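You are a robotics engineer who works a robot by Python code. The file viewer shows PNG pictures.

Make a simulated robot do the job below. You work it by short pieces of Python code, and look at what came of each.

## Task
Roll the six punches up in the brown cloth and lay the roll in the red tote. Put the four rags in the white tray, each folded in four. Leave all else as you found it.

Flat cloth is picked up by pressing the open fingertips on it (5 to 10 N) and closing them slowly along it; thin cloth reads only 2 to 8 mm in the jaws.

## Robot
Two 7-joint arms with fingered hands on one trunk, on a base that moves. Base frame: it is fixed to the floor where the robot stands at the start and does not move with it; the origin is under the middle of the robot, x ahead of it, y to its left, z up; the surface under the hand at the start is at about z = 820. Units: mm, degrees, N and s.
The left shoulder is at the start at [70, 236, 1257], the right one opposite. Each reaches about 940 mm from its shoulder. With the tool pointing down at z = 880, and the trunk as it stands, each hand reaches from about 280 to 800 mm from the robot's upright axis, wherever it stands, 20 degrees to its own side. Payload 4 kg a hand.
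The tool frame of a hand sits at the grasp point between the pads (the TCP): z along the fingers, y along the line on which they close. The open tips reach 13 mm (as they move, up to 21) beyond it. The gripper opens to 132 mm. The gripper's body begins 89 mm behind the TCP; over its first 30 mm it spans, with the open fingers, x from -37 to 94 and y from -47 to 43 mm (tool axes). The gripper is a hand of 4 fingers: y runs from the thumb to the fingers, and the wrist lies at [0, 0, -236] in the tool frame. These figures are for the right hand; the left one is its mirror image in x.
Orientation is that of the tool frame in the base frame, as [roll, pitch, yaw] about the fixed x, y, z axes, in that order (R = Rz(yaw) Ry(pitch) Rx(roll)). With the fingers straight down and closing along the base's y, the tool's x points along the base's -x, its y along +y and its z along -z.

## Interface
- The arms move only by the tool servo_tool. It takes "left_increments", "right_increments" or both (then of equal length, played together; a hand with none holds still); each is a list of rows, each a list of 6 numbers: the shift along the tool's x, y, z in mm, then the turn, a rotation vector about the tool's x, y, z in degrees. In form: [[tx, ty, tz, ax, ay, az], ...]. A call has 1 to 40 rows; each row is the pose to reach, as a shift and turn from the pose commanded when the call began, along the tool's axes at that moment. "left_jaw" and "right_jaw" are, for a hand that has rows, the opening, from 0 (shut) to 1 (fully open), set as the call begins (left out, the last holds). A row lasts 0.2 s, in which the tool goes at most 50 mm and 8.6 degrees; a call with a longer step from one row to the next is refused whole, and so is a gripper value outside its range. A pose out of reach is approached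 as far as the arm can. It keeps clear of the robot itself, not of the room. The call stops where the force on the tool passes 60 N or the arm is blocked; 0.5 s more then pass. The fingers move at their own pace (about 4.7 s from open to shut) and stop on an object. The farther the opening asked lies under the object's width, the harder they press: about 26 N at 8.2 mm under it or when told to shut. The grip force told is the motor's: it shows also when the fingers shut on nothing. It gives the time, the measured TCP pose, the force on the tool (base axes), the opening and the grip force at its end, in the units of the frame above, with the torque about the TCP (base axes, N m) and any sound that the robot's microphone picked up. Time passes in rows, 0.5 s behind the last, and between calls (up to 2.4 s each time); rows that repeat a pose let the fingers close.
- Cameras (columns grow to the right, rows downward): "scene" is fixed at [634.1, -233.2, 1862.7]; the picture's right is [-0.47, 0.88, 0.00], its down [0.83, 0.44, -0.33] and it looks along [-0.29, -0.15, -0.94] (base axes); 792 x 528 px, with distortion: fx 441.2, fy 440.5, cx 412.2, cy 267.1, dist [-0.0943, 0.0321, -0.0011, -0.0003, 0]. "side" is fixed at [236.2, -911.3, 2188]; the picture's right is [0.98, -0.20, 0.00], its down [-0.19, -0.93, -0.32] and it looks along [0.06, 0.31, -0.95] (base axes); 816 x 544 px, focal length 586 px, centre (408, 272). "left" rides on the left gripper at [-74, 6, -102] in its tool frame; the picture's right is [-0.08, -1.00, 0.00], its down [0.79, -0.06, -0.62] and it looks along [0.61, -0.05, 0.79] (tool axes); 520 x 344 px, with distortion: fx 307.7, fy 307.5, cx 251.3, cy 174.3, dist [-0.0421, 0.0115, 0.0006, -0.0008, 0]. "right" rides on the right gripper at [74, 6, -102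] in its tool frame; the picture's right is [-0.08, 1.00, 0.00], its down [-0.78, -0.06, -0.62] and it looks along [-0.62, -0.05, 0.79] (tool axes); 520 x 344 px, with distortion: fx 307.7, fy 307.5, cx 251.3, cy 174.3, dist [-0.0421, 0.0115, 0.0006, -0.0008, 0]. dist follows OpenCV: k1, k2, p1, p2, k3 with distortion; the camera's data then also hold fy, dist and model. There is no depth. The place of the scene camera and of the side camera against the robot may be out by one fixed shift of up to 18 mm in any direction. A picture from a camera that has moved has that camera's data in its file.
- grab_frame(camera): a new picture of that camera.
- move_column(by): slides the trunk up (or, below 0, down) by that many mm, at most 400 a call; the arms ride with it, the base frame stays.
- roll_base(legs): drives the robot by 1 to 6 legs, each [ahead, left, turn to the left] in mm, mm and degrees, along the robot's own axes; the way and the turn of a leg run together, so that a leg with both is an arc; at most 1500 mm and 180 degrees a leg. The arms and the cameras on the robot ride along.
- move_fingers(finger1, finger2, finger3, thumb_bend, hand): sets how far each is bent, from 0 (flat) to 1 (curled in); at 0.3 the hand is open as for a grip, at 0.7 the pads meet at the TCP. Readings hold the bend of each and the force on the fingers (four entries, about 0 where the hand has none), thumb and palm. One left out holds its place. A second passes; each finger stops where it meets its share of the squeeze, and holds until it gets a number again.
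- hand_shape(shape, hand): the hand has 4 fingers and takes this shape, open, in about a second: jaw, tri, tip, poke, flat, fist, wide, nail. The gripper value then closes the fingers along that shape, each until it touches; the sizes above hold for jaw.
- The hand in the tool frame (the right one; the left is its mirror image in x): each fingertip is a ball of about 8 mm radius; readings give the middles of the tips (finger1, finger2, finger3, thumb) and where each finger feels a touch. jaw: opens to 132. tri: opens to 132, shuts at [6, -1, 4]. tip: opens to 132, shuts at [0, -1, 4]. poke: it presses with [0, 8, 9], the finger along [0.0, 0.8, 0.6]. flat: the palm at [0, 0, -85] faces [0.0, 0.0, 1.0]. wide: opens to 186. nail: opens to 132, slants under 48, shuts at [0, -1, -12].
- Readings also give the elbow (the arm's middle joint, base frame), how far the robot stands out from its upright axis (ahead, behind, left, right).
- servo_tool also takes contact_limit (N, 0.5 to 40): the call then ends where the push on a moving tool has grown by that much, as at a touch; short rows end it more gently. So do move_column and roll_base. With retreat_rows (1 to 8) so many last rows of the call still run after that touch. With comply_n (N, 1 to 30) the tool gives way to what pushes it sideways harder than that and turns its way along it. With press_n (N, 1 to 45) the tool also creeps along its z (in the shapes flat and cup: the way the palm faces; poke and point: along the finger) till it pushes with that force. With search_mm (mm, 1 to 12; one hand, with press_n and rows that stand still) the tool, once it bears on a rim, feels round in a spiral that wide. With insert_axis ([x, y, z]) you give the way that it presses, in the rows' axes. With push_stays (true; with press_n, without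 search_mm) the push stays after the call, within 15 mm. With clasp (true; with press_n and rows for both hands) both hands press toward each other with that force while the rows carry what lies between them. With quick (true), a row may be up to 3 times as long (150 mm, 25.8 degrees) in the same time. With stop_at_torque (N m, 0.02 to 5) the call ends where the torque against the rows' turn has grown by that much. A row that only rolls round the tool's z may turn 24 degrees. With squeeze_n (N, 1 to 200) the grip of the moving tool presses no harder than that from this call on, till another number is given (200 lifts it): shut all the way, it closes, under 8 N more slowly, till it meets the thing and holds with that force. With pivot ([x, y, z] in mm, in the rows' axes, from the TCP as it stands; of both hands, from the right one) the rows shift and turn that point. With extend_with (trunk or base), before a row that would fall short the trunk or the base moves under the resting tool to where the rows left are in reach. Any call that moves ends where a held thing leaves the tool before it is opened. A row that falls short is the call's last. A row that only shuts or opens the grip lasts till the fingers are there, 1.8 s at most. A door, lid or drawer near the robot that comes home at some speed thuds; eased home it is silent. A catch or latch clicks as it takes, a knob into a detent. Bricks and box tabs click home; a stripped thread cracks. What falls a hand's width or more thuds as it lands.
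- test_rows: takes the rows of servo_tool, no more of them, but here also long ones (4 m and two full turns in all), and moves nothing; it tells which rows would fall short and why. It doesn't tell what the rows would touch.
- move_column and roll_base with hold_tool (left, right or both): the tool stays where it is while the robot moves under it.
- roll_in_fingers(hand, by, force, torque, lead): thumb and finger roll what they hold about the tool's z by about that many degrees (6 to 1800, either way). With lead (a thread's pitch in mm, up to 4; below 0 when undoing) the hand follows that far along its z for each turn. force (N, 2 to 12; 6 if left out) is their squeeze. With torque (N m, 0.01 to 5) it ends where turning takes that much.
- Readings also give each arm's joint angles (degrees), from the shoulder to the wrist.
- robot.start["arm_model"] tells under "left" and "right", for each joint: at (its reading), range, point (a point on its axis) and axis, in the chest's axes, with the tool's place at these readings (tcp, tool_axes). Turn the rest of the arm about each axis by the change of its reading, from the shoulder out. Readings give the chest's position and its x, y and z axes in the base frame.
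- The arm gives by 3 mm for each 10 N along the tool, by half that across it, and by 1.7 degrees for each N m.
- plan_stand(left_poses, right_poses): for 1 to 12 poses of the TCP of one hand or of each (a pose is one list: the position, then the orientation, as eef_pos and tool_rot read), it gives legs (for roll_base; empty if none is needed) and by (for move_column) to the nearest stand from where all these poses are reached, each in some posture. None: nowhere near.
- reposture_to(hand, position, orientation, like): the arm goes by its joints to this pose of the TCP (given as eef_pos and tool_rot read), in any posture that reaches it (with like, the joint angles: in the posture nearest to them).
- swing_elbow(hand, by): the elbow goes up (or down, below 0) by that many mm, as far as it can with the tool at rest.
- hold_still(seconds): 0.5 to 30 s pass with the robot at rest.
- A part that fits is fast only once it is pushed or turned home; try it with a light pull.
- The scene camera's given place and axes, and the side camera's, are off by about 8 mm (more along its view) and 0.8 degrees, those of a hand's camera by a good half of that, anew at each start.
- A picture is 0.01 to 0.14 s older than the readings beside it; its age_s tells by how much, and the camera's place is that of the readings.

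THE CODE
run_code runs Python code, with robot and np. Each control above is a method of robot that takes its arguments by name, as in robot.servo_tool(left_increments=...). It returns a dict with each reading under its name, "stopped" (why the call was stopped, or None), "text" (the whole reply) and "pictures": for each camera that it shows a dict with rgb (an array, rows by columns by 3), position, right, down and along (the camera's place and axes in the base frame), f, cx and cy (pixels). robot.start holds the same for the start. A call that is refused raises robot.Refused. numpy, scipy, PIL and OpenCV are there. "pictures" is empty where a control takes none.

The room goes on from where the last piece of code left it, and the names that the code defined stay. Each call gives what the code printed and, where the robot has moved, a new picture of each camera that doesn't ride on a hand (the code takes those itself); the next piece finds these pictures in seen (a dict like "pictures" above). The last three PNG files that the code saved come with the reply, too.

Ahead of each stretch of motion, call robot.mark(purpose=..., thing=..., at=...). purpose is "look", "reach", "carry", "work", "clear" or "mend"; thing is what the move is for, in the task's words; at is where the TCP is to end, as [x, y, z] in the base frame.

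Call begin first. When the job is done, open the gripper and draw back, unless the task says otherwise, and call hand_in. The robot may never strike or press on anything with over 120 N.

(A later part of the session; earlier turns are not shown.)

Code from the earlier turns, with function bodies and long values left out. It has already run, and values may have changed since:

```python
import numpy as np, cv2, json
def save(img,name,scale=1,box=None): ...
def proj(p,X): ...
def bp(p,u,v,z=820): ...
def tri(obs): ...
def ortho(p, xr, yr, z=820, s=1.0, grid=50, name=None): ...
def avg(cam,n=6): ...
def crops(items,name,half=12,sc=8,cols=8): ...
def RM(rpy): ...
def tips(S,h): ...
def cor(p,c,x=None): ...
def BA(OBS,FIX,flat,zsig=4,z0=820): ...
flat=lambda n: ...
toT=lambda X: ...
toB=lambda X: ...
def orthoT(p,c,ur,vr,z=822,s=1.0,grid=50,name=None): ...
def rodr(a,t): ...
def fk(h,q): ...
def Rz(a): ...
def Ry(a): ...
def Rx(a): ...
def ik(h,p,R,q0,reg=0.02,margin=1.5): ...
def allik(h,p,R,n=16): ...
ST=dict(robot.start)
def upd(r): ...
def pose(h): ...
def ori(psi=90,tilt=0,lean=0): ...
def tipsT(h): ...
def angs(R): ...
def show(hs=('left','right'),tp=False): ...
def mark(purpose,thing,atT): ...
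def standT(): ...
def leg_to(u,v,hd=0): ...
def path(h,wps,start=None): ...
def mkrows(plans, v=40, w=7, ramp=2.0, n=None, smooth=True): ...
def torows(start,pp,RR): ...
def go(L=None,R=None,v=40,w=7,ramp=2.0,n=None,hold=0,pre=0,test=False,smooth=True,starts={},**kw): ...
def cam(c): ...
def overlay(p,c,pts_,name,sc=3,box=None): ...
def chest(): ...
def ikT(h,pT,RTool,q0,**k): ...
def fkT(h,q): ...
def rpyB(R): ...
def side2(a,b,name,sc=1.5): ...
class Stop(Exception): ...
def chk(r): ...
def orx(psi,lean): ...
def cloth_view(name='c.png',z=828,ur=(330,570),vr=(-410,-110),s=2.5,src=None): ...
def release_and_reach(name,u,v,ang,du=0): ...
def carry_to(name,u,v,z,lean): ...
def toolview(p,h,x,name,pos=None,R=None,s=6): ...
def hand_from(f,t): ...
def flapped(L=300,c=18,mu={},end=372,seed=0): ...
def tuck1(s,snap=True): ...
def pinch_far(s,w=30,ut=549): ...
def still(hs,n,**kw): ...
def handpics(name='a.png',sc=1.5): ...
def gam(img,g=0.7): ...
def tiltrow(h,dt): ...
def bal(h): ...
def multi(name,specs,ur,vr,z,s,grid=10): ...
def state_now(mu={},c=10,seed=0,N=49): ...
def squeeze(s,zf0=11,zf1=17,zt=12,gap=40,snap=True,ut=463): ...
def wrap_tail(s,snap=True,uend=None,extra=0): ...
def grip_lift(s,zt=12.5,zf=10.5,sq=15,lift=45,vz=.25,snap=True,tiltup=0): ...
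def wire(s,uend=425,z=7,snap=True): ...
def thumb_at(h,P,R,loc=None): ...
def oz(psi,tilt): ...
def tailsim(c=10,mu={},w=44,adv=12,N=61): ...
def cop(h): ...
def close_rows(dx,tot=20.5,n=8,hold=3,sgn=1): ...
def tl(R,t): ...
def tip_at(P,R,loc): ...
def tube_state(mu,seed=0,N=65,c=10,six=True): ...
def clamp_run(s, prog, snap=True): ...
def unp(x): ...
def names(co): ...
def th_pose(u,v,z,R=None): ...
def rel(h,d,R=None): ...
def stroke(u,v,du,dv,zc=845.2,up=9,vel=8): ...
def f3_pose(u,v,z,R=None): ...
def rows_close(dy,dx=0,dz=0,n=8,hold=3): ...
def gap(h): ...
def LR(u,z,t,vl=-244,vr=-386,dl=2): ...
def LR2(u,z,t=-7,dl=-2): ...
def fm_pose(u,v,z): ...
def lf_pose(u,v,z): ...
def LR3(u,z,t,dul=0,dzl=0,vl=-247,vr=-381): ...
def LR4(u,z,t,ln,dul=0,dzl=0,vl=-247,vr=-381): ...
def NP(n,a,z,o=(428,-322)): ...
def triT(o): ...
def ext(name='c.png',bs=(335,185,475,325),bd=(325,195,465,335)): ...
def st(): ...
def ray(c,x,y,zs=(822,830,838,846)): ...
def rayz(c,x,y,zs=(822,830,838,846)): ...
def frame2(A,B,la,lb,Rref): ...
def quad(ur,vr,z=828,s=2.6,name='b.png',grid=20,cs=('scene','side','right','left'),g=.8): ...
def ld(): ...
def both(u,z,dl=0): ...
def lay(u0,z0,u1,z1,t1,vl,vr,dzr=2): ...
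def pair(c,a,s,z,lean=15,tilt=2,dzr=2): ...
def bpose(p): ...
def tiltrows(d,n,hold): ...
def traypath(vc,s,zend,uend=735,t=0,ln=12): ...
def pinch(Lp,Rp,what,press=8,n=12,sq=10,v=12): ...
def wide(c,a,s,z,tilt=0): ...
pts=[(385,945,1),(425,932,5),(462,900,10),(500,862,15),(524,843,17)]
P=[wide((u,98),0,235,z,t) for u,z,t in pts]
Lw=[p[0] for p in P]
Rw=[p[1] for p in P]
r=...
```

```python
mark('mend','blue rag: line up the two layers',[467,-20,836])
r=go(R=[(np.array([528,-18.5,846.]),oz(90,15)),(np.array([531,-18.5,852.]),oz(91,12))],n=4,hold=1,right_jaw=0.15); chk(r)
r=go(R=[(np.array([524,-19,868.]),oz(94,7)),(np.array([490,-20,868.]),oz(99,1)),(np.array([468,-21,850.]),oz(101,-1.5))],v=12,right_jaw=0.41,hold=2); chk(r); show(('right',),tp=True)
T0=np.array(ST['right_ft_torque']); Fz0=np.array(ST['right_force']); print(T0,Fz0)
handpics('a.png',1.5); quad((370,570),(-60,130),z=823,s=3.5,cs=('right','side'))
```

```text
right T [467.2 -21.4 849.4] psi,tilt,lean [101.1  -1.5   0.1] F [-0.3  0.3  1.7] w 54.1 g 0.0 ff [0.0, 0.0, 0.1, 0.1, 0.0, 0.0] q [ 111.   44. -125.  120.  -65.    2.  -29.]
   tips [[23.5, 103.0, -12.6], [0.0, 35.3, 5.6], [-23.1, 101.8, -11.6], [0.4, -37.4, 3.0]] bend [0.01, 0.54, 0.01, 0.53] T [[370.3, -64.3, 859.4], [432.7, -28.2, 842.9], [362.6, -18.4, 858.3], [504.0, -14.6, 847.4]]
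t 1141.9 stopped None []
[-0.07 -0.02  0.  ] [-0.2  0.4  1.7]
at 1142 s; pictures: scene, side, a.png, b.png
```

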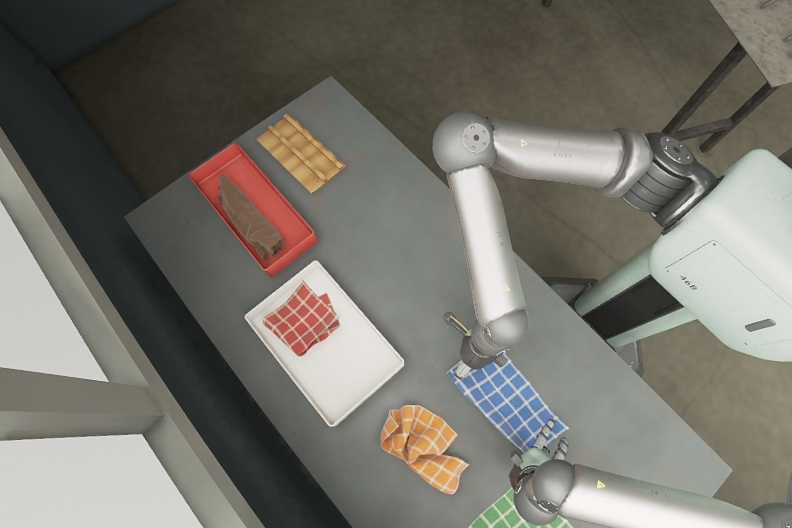

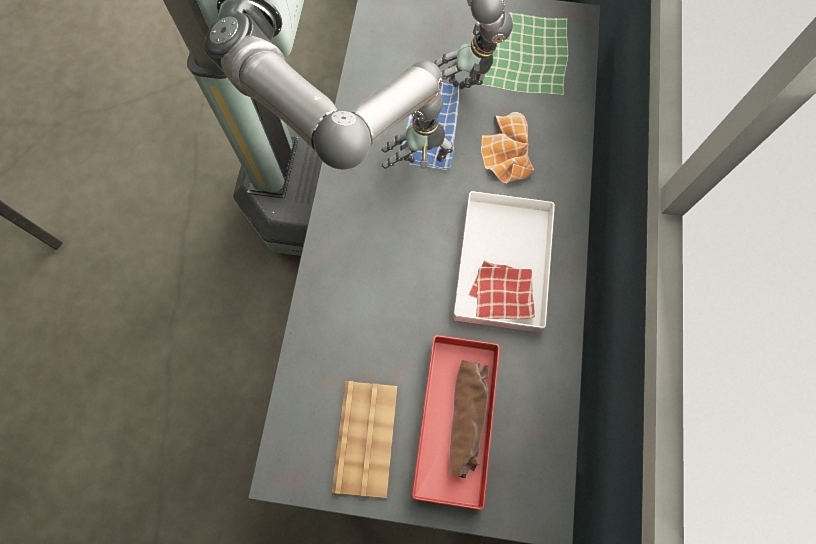

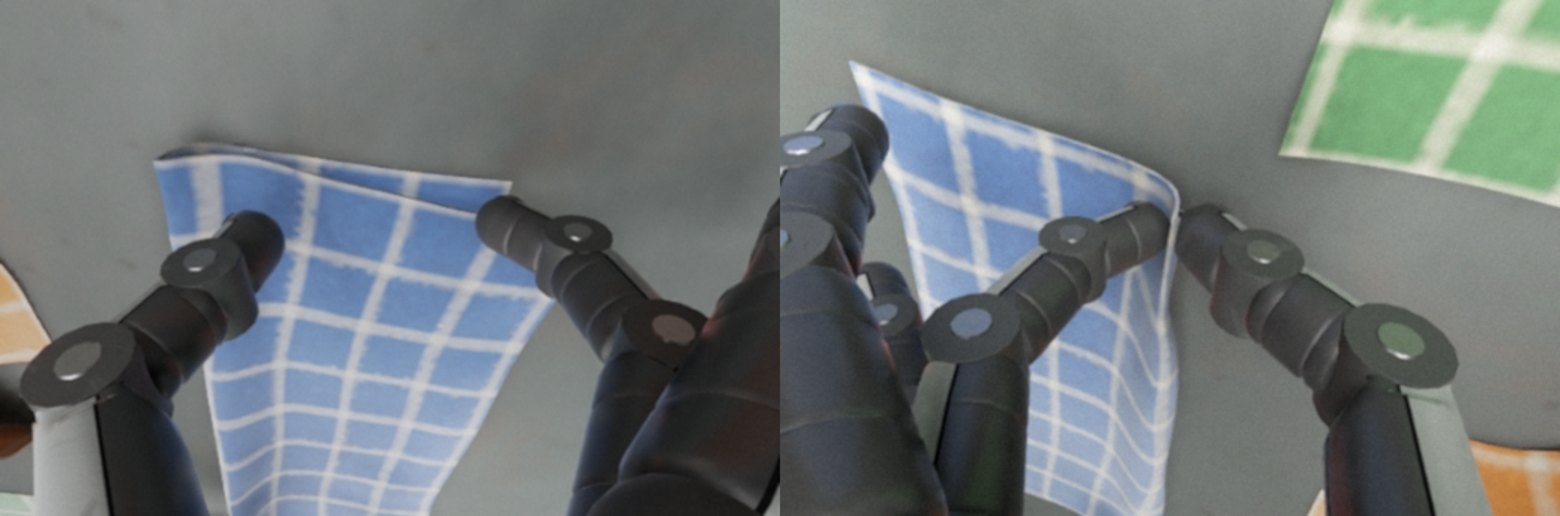

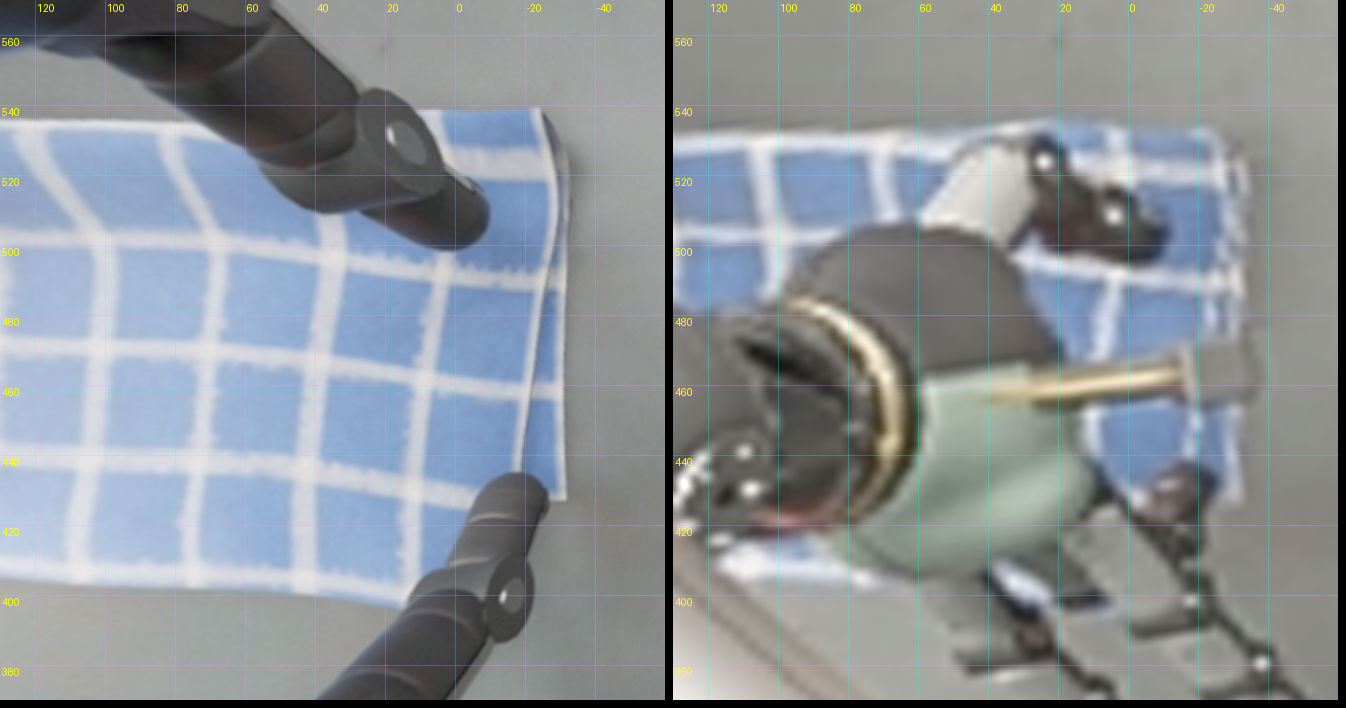

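```python
def cop2(h,T0,F0_):
    _,R=pose(h); F=R.T@toT(np.array(ST[h+'_force'])-F0_); t=R.T@toT(np.array(ST[h+'_ft_torque'])-T0)*1000
    fz=min(F[2],-1.0); return np.array([(13*F[0]-t[1])/fz,(t[0]+13*F[1])/fz,-F[2]]).round(1)
r=go(R=[(np.array([468.5,-20,836.]),oz(101,-0.7))],v=8); chk(r)
still(('right',),5,press_n=7); show(('right',),tp=True); print(cop2('right',T0,Fz0)); handpics('a.png',1.5)
```

```text
right T [468.9 -19.7 834.9] psi,tilt,lean [101.1  -0.5   0.2] F [-1.3  0.3  6.5] w 54.7 g 0.0 ff [0.0, 0.1, 0.0, 0.1, 0.0, 0.0] q [ 109.   43. -125.  118.  -64.    2.  -30.]
   tips [[23.5, 103.0, -12.6], [0.0, 35.3, 5.6], [-23.1, 101.8, -11.6], [0.4, -37.4, 3.0]] bend [0.01, 0.54, 0.01, 0.53] T [[372.3, -62.7, 846.6], [434.3, -26.5, 829.0], [364.5, -16.7, 845.7], [505.7, -12.9, 832.2]]
t 1144.4 stopped None []
[6.5 9.3 4.8]
at 1144 s; pictures: scene, side, a.png
```

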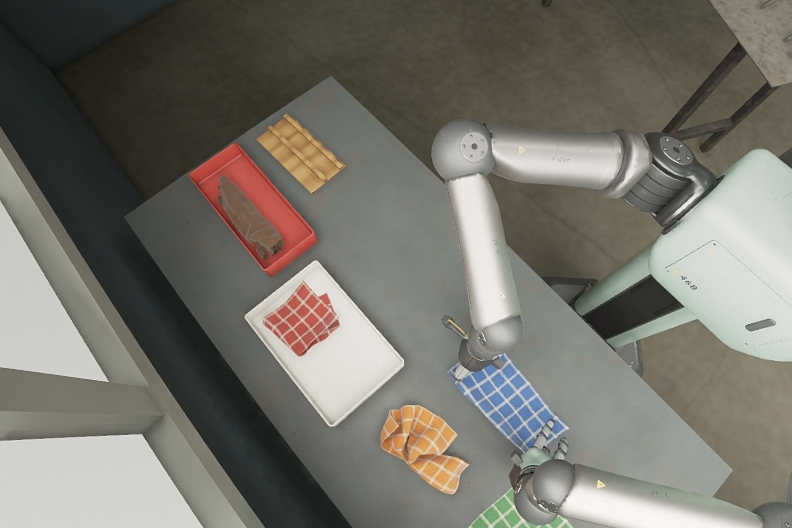

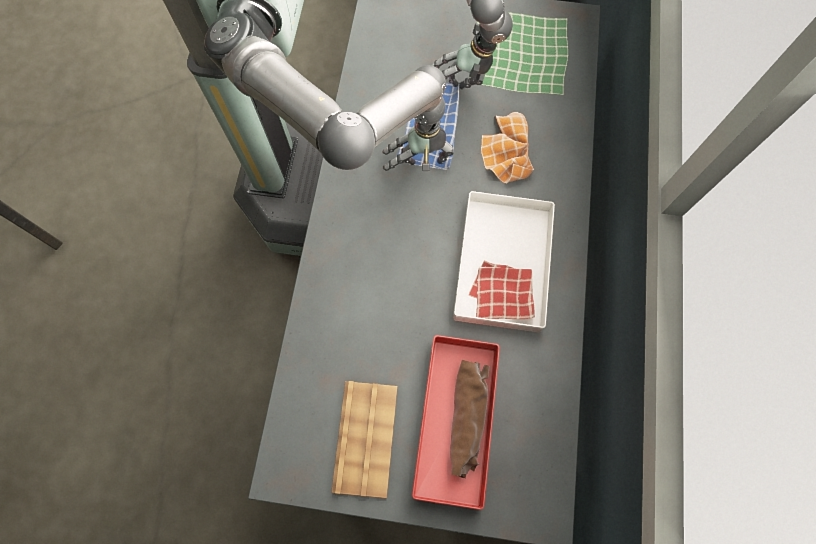

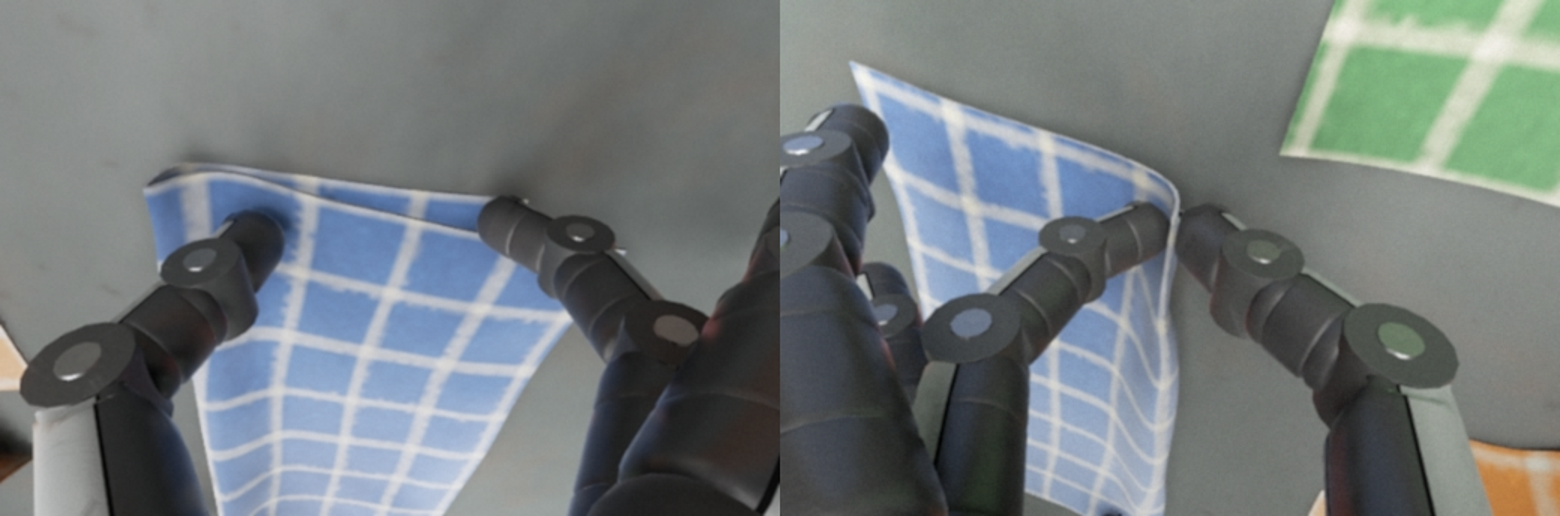

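```python
upd(robot.move_fingers(hand='right',thumb_bend=0.31)); show(('right',),tp=True); print(cop2('right',T0,Fz0))
still(('right',),2); show(('right',),tp=True); print(cop2('right',T0,Fz0)); handpics('a.png',1.5); quad((370,590),(-60,260),z=823,s=2.4,cs=('right','scene'))
```

```text
right T [469.3 -19.6 835.3] psi,tilt,lean [101.1  -1.    0.3] F [-1.5  0.3  7.7] w 135.3 g 0.0 ff [0.2, 0.0, 0.0, 0.0, 0.1, 0.0] q [ 109.   43. -125.  118.  -64.    1.  -30.]
   tips [[23.5, 103.0, -12.6], [-0.3, 34.0, 5.1], [-23.1, 101.8, -11.6], [0.6, -45.1, 5.2]] bend [0.01, 0.54, 0.01, 0.47] T [[372.5, -62.5, 846.1], [435.9, -25.8, 829.6], [364.8, -16.6, 845.2], [513.7, -11.5, 830.9]]
t 1145.8 stopped None []
[  9.2 -22.1   6. ]
right T [469.3 -19.5 835.1] psi,tilt,lean [101.2  -0.9   0.4] F [-1.8  0.1  8.5] w 136.7 g 0.0 ff [0.0, 0.0, 0.0, 0.1, 0.0, 0.0] q [ 109.   43. -125.  118.  -64.    1.  -30.]
   tips [[23.5, 103.0, -12.6], [0.8, 33.2, 5.3], [-23.1, 101.8, -11.6], [-0.2, -46.2, 4.9]] bend [0.01, 0.55, 0.01, 0.47] T [[372.7, -62.6, 845.8], [437.0, -26.7, 829.2], [364.8, -16.7, 845.0], [514.7, -10.3, 831.0]]
t 1146.5 stopped None []
[  6.  -22.8   6.8]
at 1147 s; pictures: scene, side, a.png, b.png
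```

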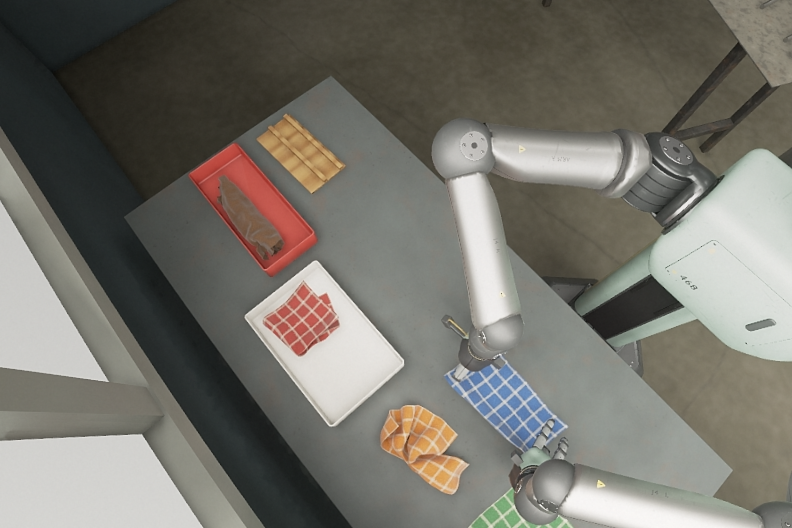

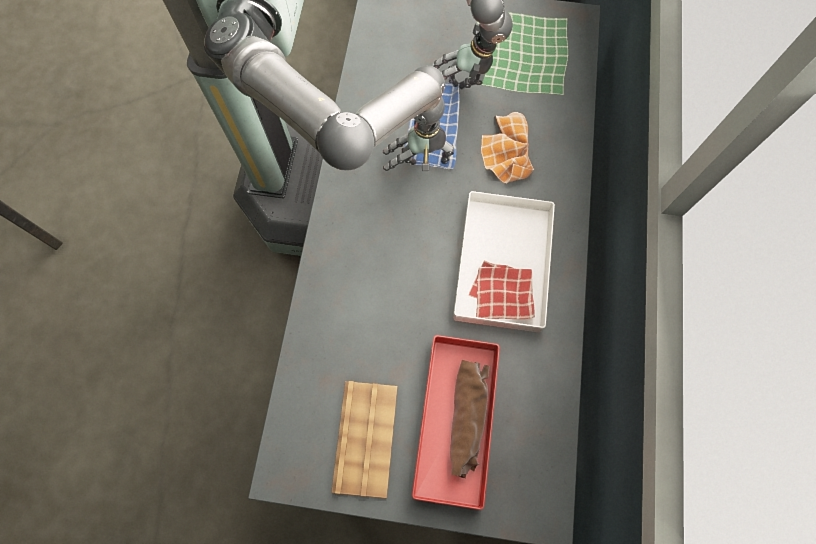

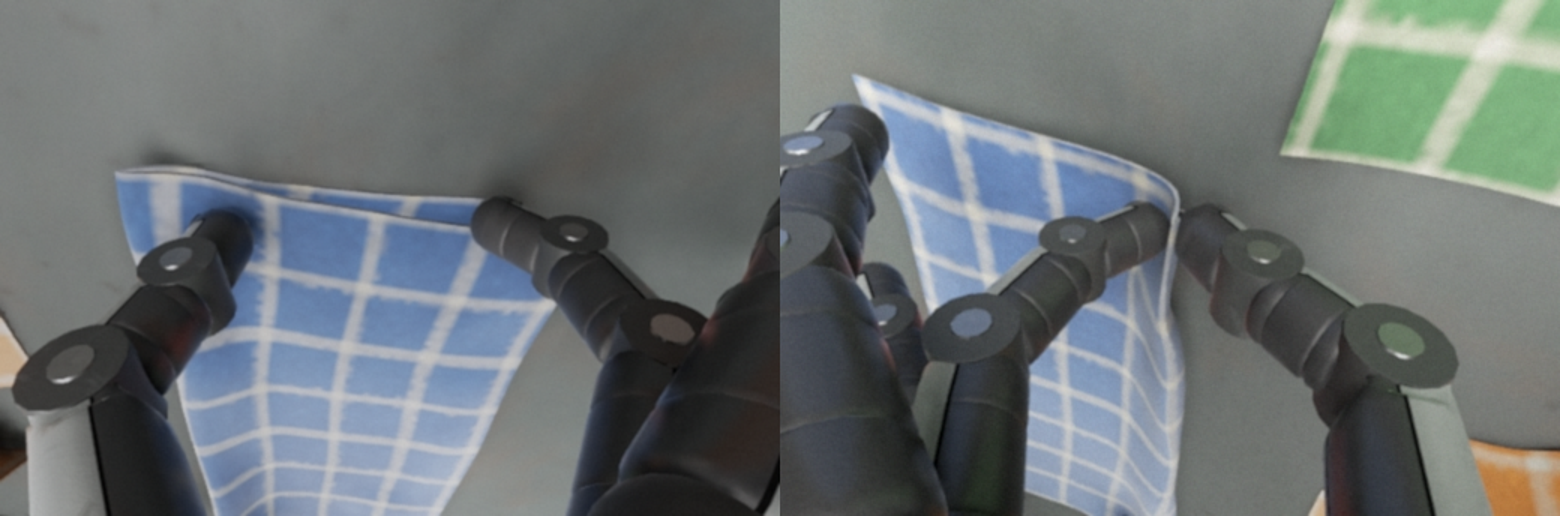

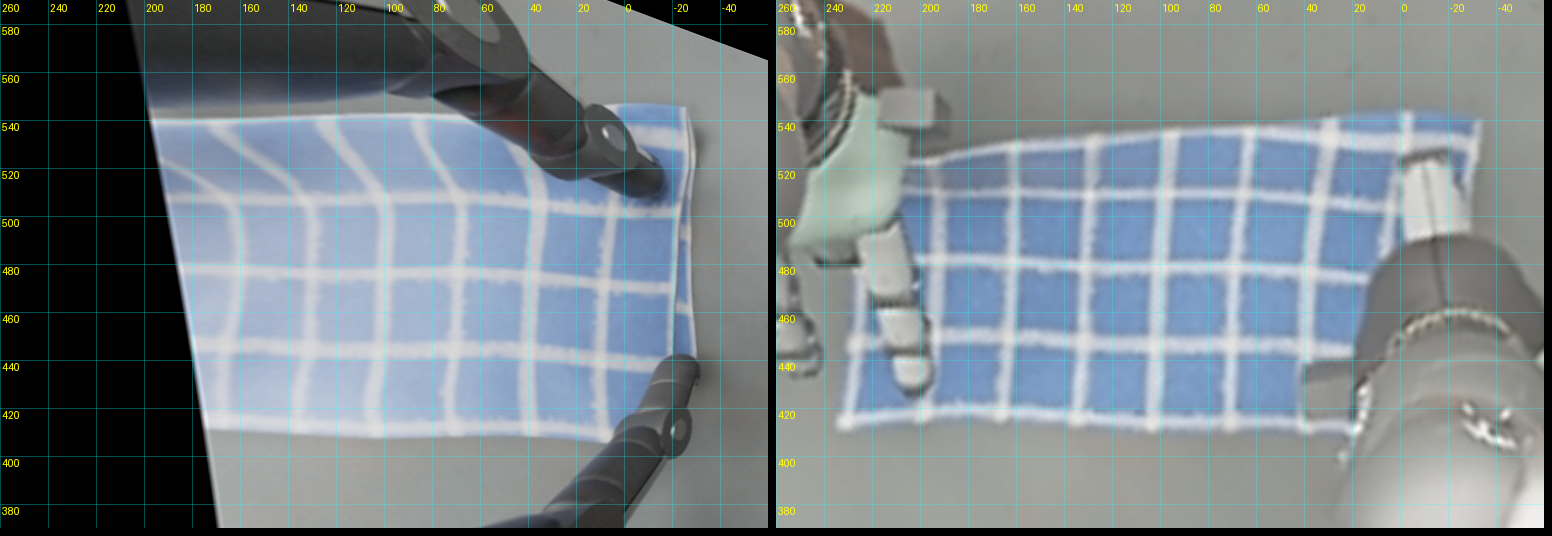

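```python
upd(robot.servo_tool(right_increments=tiltrows(1.0,2,3),press_n=5.5)); show(('right',),tp=True); print(cop2('right',T0,Fz0))
if ST['right_bend'][3]>0.36:
    upd(robot.move_fingers(hand='right',thumb_bend=0.32)); show(('right',),tp=True); print(cop2('right',T0,Fz0))
handpics('a.png',1.5); quad((370,590),(-60,260),z=823,s=2.4,cs=('right','scene'))
```

```text
right T [468.7 -19.6 835.5] psi,tilt,lean [101.2  -1.6   0.5] F [-1.1  0.6  4.7] w 143.8 g 0.1 ff [0.0, 0.0, 0.0, 0.0, 0.0, 0.0] q [ 109.   44. -125.  119.  -64.    0.  -29.]
   tips [[23.5, 103.0, -12.6], [0.8, 33.2, 5.3], [-23.1, 101.8, -11.6], [0.0, -54.2, 5.8]] bend [0.01, 0.55, 0.01, 0.47] T [[372.0, -62.7, 845.0], [436.5, -26.8, 829.2], [364.1, -16.8, 844.2], [522.1, -9.0, 831.3]]
t 1148.0 stopped None []
[ 14.6 -27.9   3. ]
right T [468.8 -19.7 835.4] psi,tilt,lean [101.2  -1.5   0.5] F [-0.5  0.6  4.4] w 158.1 g 0.1 ff [0.1, 0.1, 0.0, 0.0, 0.0, 0.1] q [ 109.   43. -125.  118.  -64.    0.  -29.]
   tips [[23.5, 103.0, -12.6], [0.8, 33.2, 5.3], [-23.1, 101.8, -11.6], [0.4, -67.5, 5.2]] bend [0.01, 0.55, 0.01, 0.35] T [[372.0, -62.8, 845.0], [436.5, -26.9, 829.2], [364.2, -16.9, 844.2], [535.2, -6.9, 832.1]]
t 1149.6 stopped None []
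[12.4 -2.   2.7]
at 1150 s; pictures: scene, side, a.png, b.png
```

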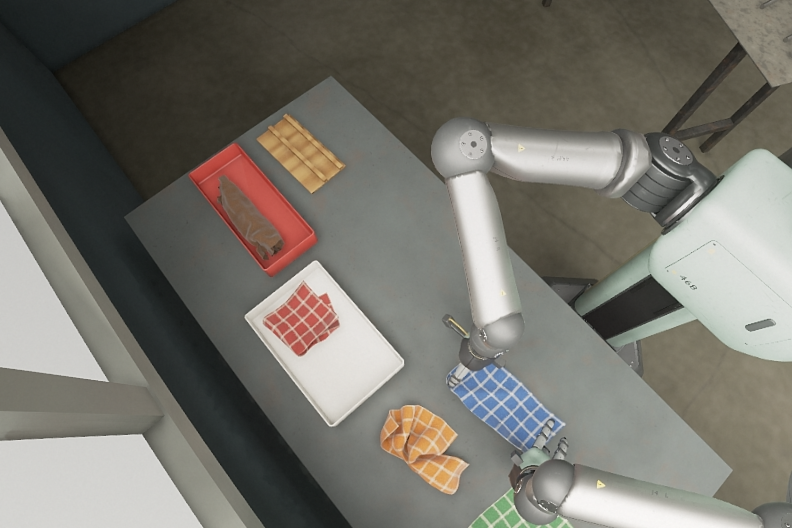

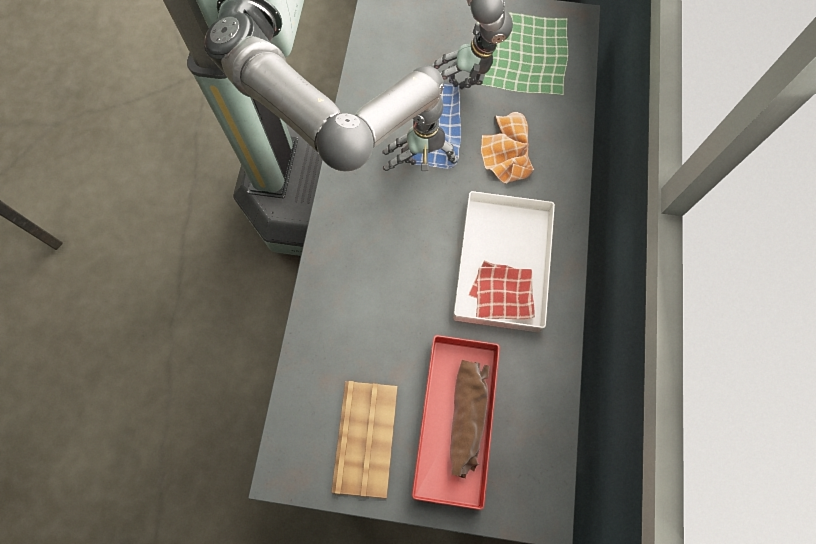

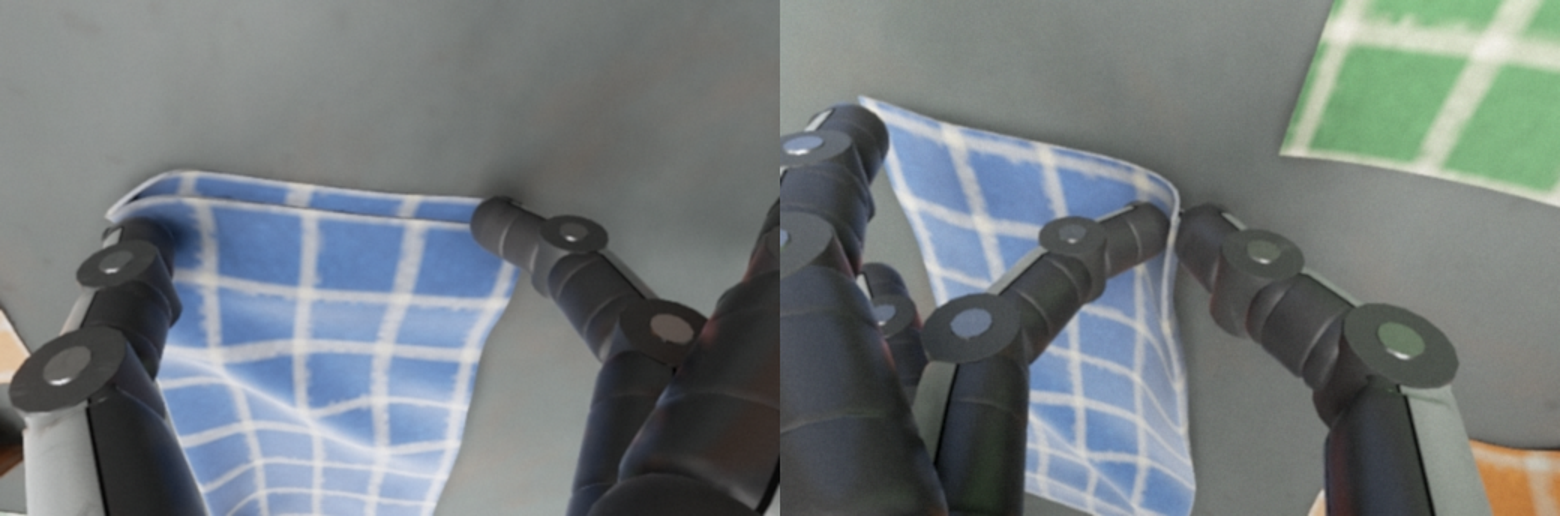

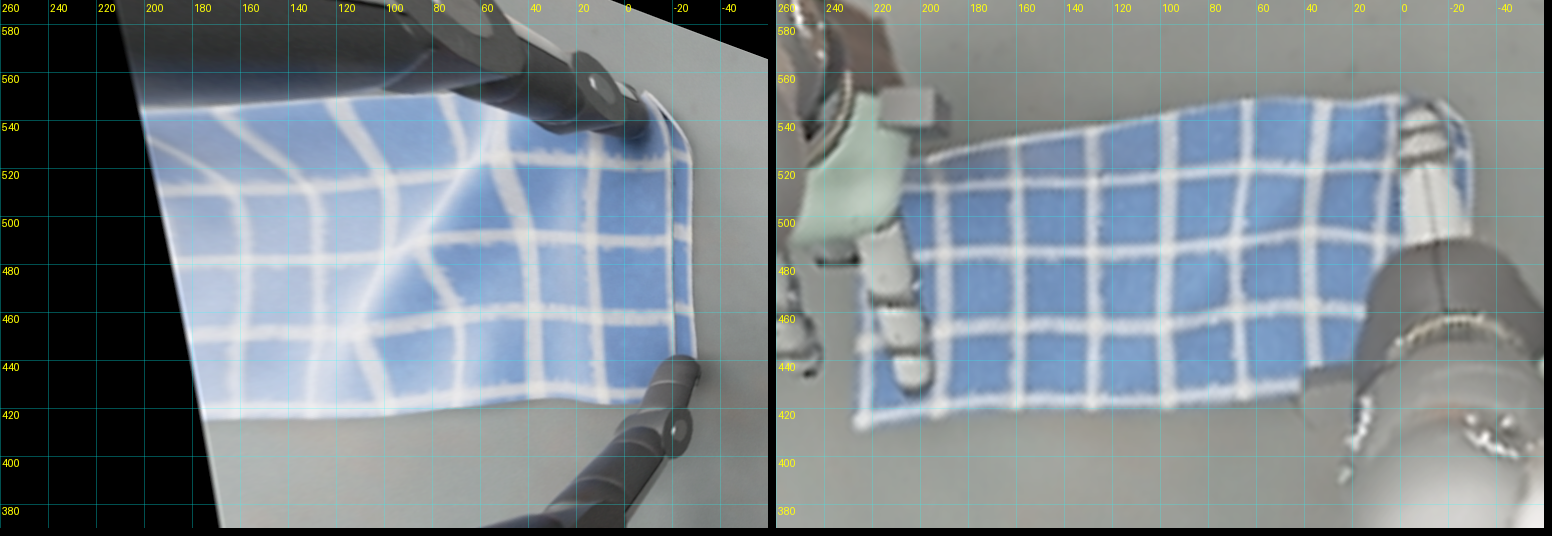

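```python
mark('clear','blue rag: let go of the first fold',[530,216,868])
pr,Rr=pose('right')
r=go(L=[(np.array([528,216,844.]),oz(90,15)),(np.array([532,216,851.]),oz(88,12))],R=[(pr+[0,0,5],Rr),(pr+[0,0,16],Rr)],n=4,hold=1,left_jaw=0.15,right_jaw=0.7); chk(r)
a=pair((483,98),-50,190,893,12,0); b=pair((483,98),-90,100,875,12,0)
Lw=[(np.array([530,212,875.]),oz(80,6)),a[0],b[0]]; Rw=[(np.array([462,-16,878.]),oz(90,0)),a[1],b[1]]
mark('reach','blue rag: middle of the strip',[433,98,837])
r=go(L=Lw,R=Rw,v=35,w=8,left_jaw=0.3,right_jaw=0.3,hold=2); chk(r); show(tp=True); handpics('a.png',1.5); quad((380,580),(-60,270),z=825,s=2.4)
```

```text
left T [531.8  97.1 874.9] psi,tilt,lean [-0.6 12.2  0.3] F [-0.1  0.1  0.5] w 40.1 g 0.0 ff [0.1, 0.1, 0.0, 0.0, 0.0, 0.0] q [ 108.  -19. -131.   61.  -56.   48.  -97.]
   tips [[-23.2, 102.2, -11.8], [0.7, 28.4, 4.9], [23.2, 98.9, -8.4], [0.2, -30.0, 4.2]] bend [0.02, 0.58, 0.04, 0.58] T [[557.9, 199.0, 881.9], [530.3, 125.5, 870.4], [511.8, 196.1, 888.4], [530.4, 67.1, 870.7]]
right T [433.1  97.9 877.8] psi,tilt,lean [ -0.2 -12.1  -0.2] F [-0.5  0.2  1.3] w 39.1 g 0.1 ff [0.0, 0.0, 0.1, 0.1, 0.1, 0.1] q [ 108.   26. -113.  131.  -71.   -9.  102.]
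   tips [[23.1, 101.0, -10.9], [-0.6, 28.1, 5.3], [-22.1, 102.6, -12.6], [0.0, -30.4, 3.8]] bend [0.02, 0.58, 0.02, 0.58] T [[408.7, 199.0, 883.3], [435.0, 126.0, 872.6], [452.5, 200.5, 894.4], [433.8, 67.5, 874.2]]
t 1154.7 stopped None []
at 1155 s; pictures: scene, side, a.png, b.png
```

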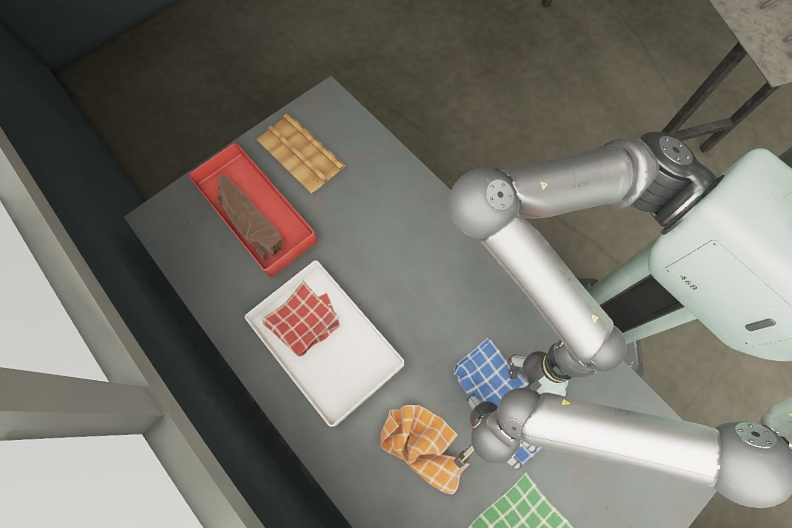

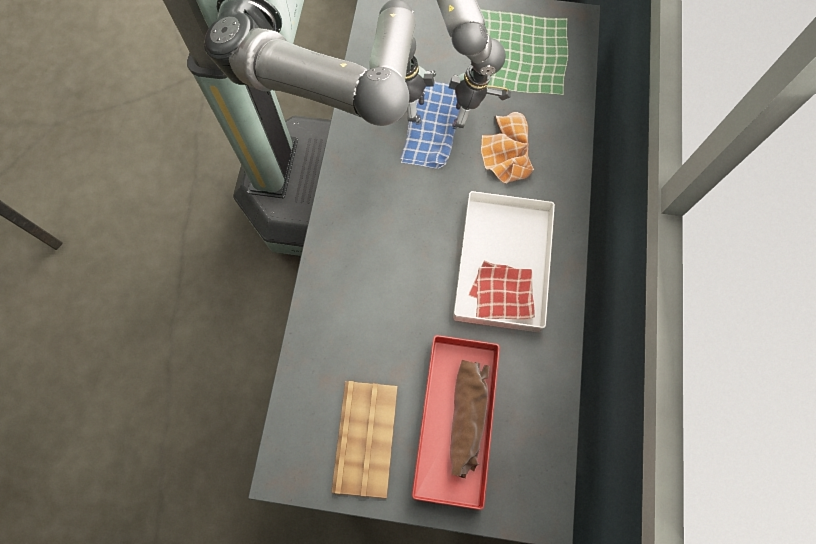

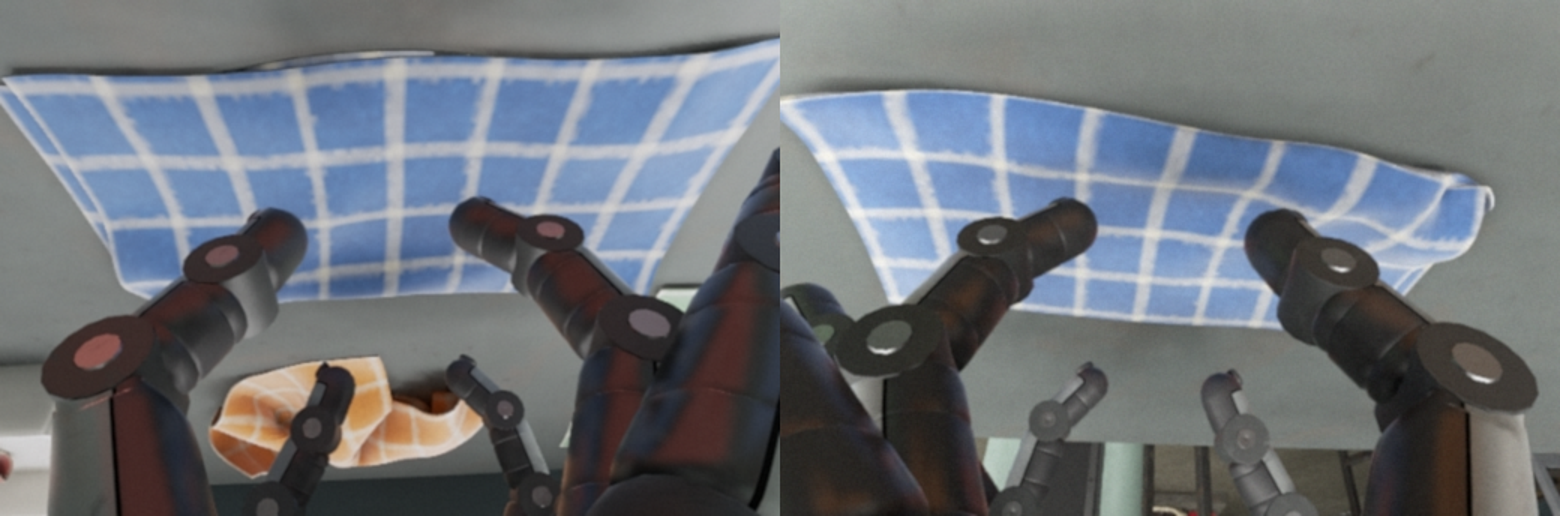

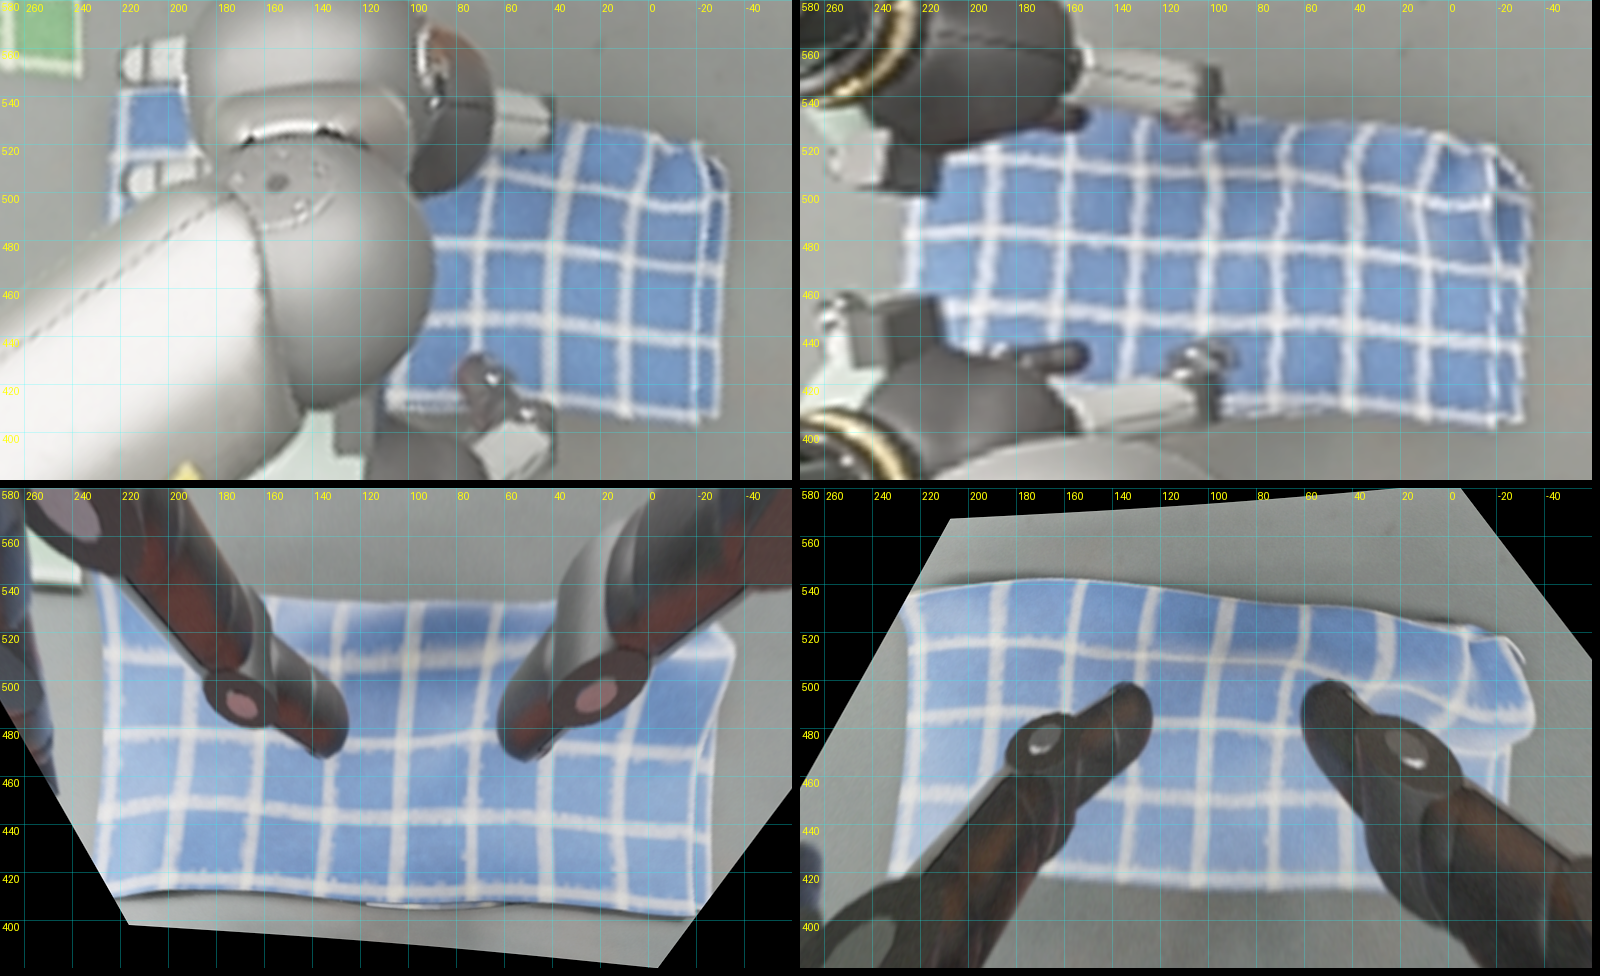

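```python
b=pair((470.5,99),-96,97,834.5,12,tilt=-0.3)
print(b[0][0],b[1][0])
r=go(L=[b[0]],R=[b[1]],v=12,test=True)
if 'every row' in r['text']:
    pinch(b[0],b[1],'blue rag: pinch the middle of the strip'); handpics('a.png',1.5)
```

```text
[518.73431193  93.93036953 834.5       ] [422.26568807 104.06963047 836.5       ]
6 rows: every row is in reach
left fingertips at the last pose, as now bent (base frame): [[587.0, -5.0, 841.0], [531.0, -61.0, 830.0], [544.0, 12.0, 847.0], [507.0, -114.0, 831.0]]
right fingertips at the last pose, as now bent (base frame): [[454.0, 57.0, 842.0], [446.0, -20.0, 831.0], [495.0, 38.0, 852.0], [420.0, -72.0, 832.0]]
cop [array([-8.6, 19.9]), array([-11. ,  -3.5])] [array([0.8, 0.6, 9.7]), array([-0.7, -0. ,  8.2])] [array([828. , 830.3]), array([830.2, 831.6])]
gaps [18.2, 19.9]
left T [518.4  93.7 832.8] psi,tilt,lean [-5.7 11.8  0.7] F [-0.6  0.3  9.7] w 2.0 g 9.7 ff [0.6, 0.1, 0.0, 0.0, 0.3, 0.0] q [ 102.  -19. -128.   60.  -61.   41. -104.]
right T [422.4 104.  835.4] psi,tilt,lean [ -6.  -11.8  -1.3] F [-0.8 -0.2  7.9] w 6.5 g 10.3 ff [0.0, 0.0, 0.0, 0.1, 0.0, 0.0] q [ 102.   23. -116.  128.  -71.  -15.  109.]
t 1162.5 stopped None []
at 1163 s; pictures: scene, side, a.png
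```

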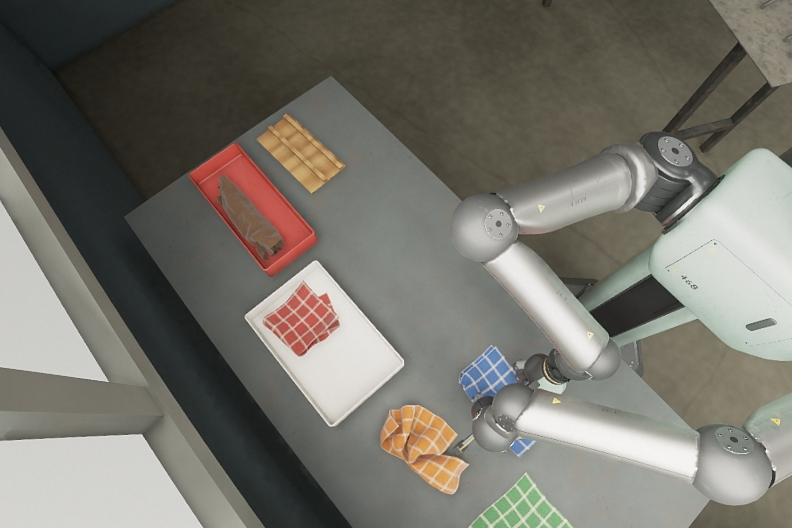

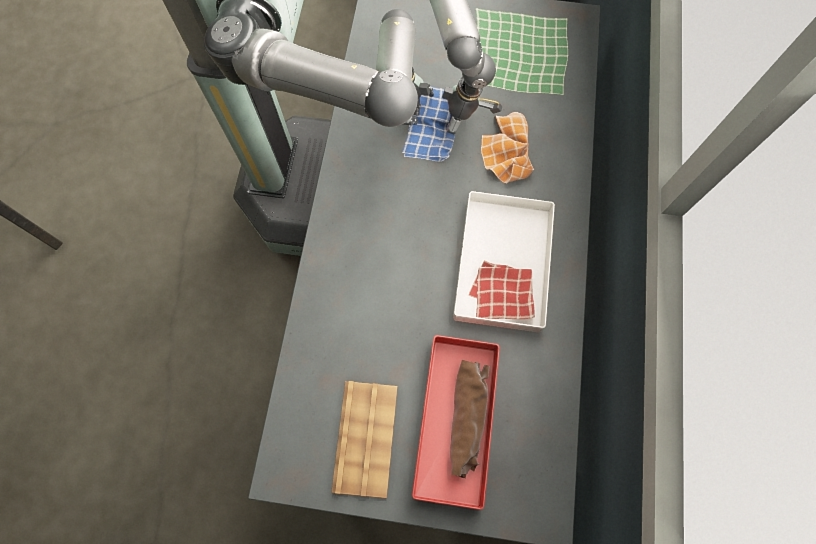

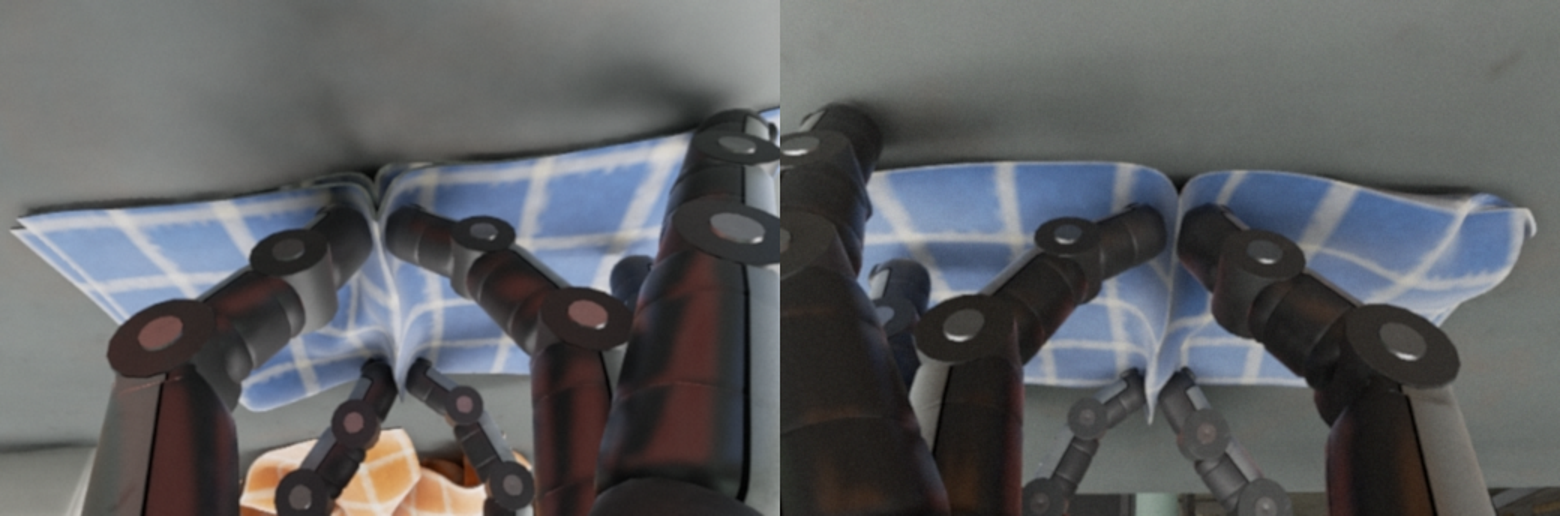

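```python
sv=standT()[1]
P=[pair((470.5,99),-96,96,880,12,0),pair((472,100),-94,96,945,12,0),pair((478,115),-72,95,975,12,0),pair((492,165),-36,94,978,12,0),pair((505,sv),0,93,978,12,0)]
Lw=[p[0] for p in P]; Rw=[p[1] for p in P]
r=go(L=Lw,R=Rw,v=24,w=7,test=True)
if 'every row' in r['text']:
    mark('carry','blue rag: fold again and take to the white tray',[728,-247,852])
    r=go(L=Lw,R=Rw,v=24,w=7,squeeze_n=12,left_jaw=0,right_jaw=0); chk(r); st(); handpics('c.png',1.5)
    if gap('left')>15 and gap('right')>15:
        upd(robot.roll_base(legs=[leg_to(13,-200,0)])); show(); print(standT()); handpics('a.png',1.5); quad((440,830),(-460,-70),z=865,s=1.6)
```

```text
21 rows: every row is in reach
left fingertips at the last pose, as now bent (base frame): [[492.0, 111.0, 967.0], [551.0, 66.0, 970.0], [478.0, 68.0, 975.0], [568.0, 60.0, 971.0]]
right fingertips at the last pose, as now bent (base frame): [[438.0, -16.0, 973.0], [520.0, -21.0, 974.0], [462.0, 24.0, 979.0], [538.0, -28.0, 975.0]]
R [504. 156. 978.] [-0.3  0.2  1.4] 17.1 | L [ 0.1 -0.1  0.5] 18.2 12.3 [[427.0, 965.0], [496.0, 970.0], [426.0, 976.0], [514.0, 971.0]]
left T [ 510.4 -142.2  974.6] psi,tilt,lean [ 89.6  -0.  -11.9] F [0.  0.2 0.5] w 2.0 g 12.0 ff [0.1, 0.0, 0.1, 0.1, 0.0, 0.0] q [ 111.   28. -103.  107.  -69.   19.   -8.]
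right T [ 510.7 -236.9  978. ] psi,tilt,lean [89.9 -0.2 11.9] F [-0.4  0.1  1.4] w 5.8 g 12.0 ff [0.1, 0.0, 0.0, 0.0, 0.0, 0.0] q [ 121.   26. -115.  110.  -58.   23.   -4.]
t 1171.7 stopped None []
(np.float64(13.450917729894748), np.float64(-191.46279746264963), np.float64(0.10000000000000142))
at 1173 s; pictures: scene, side, c.png, a.png, b.png
```

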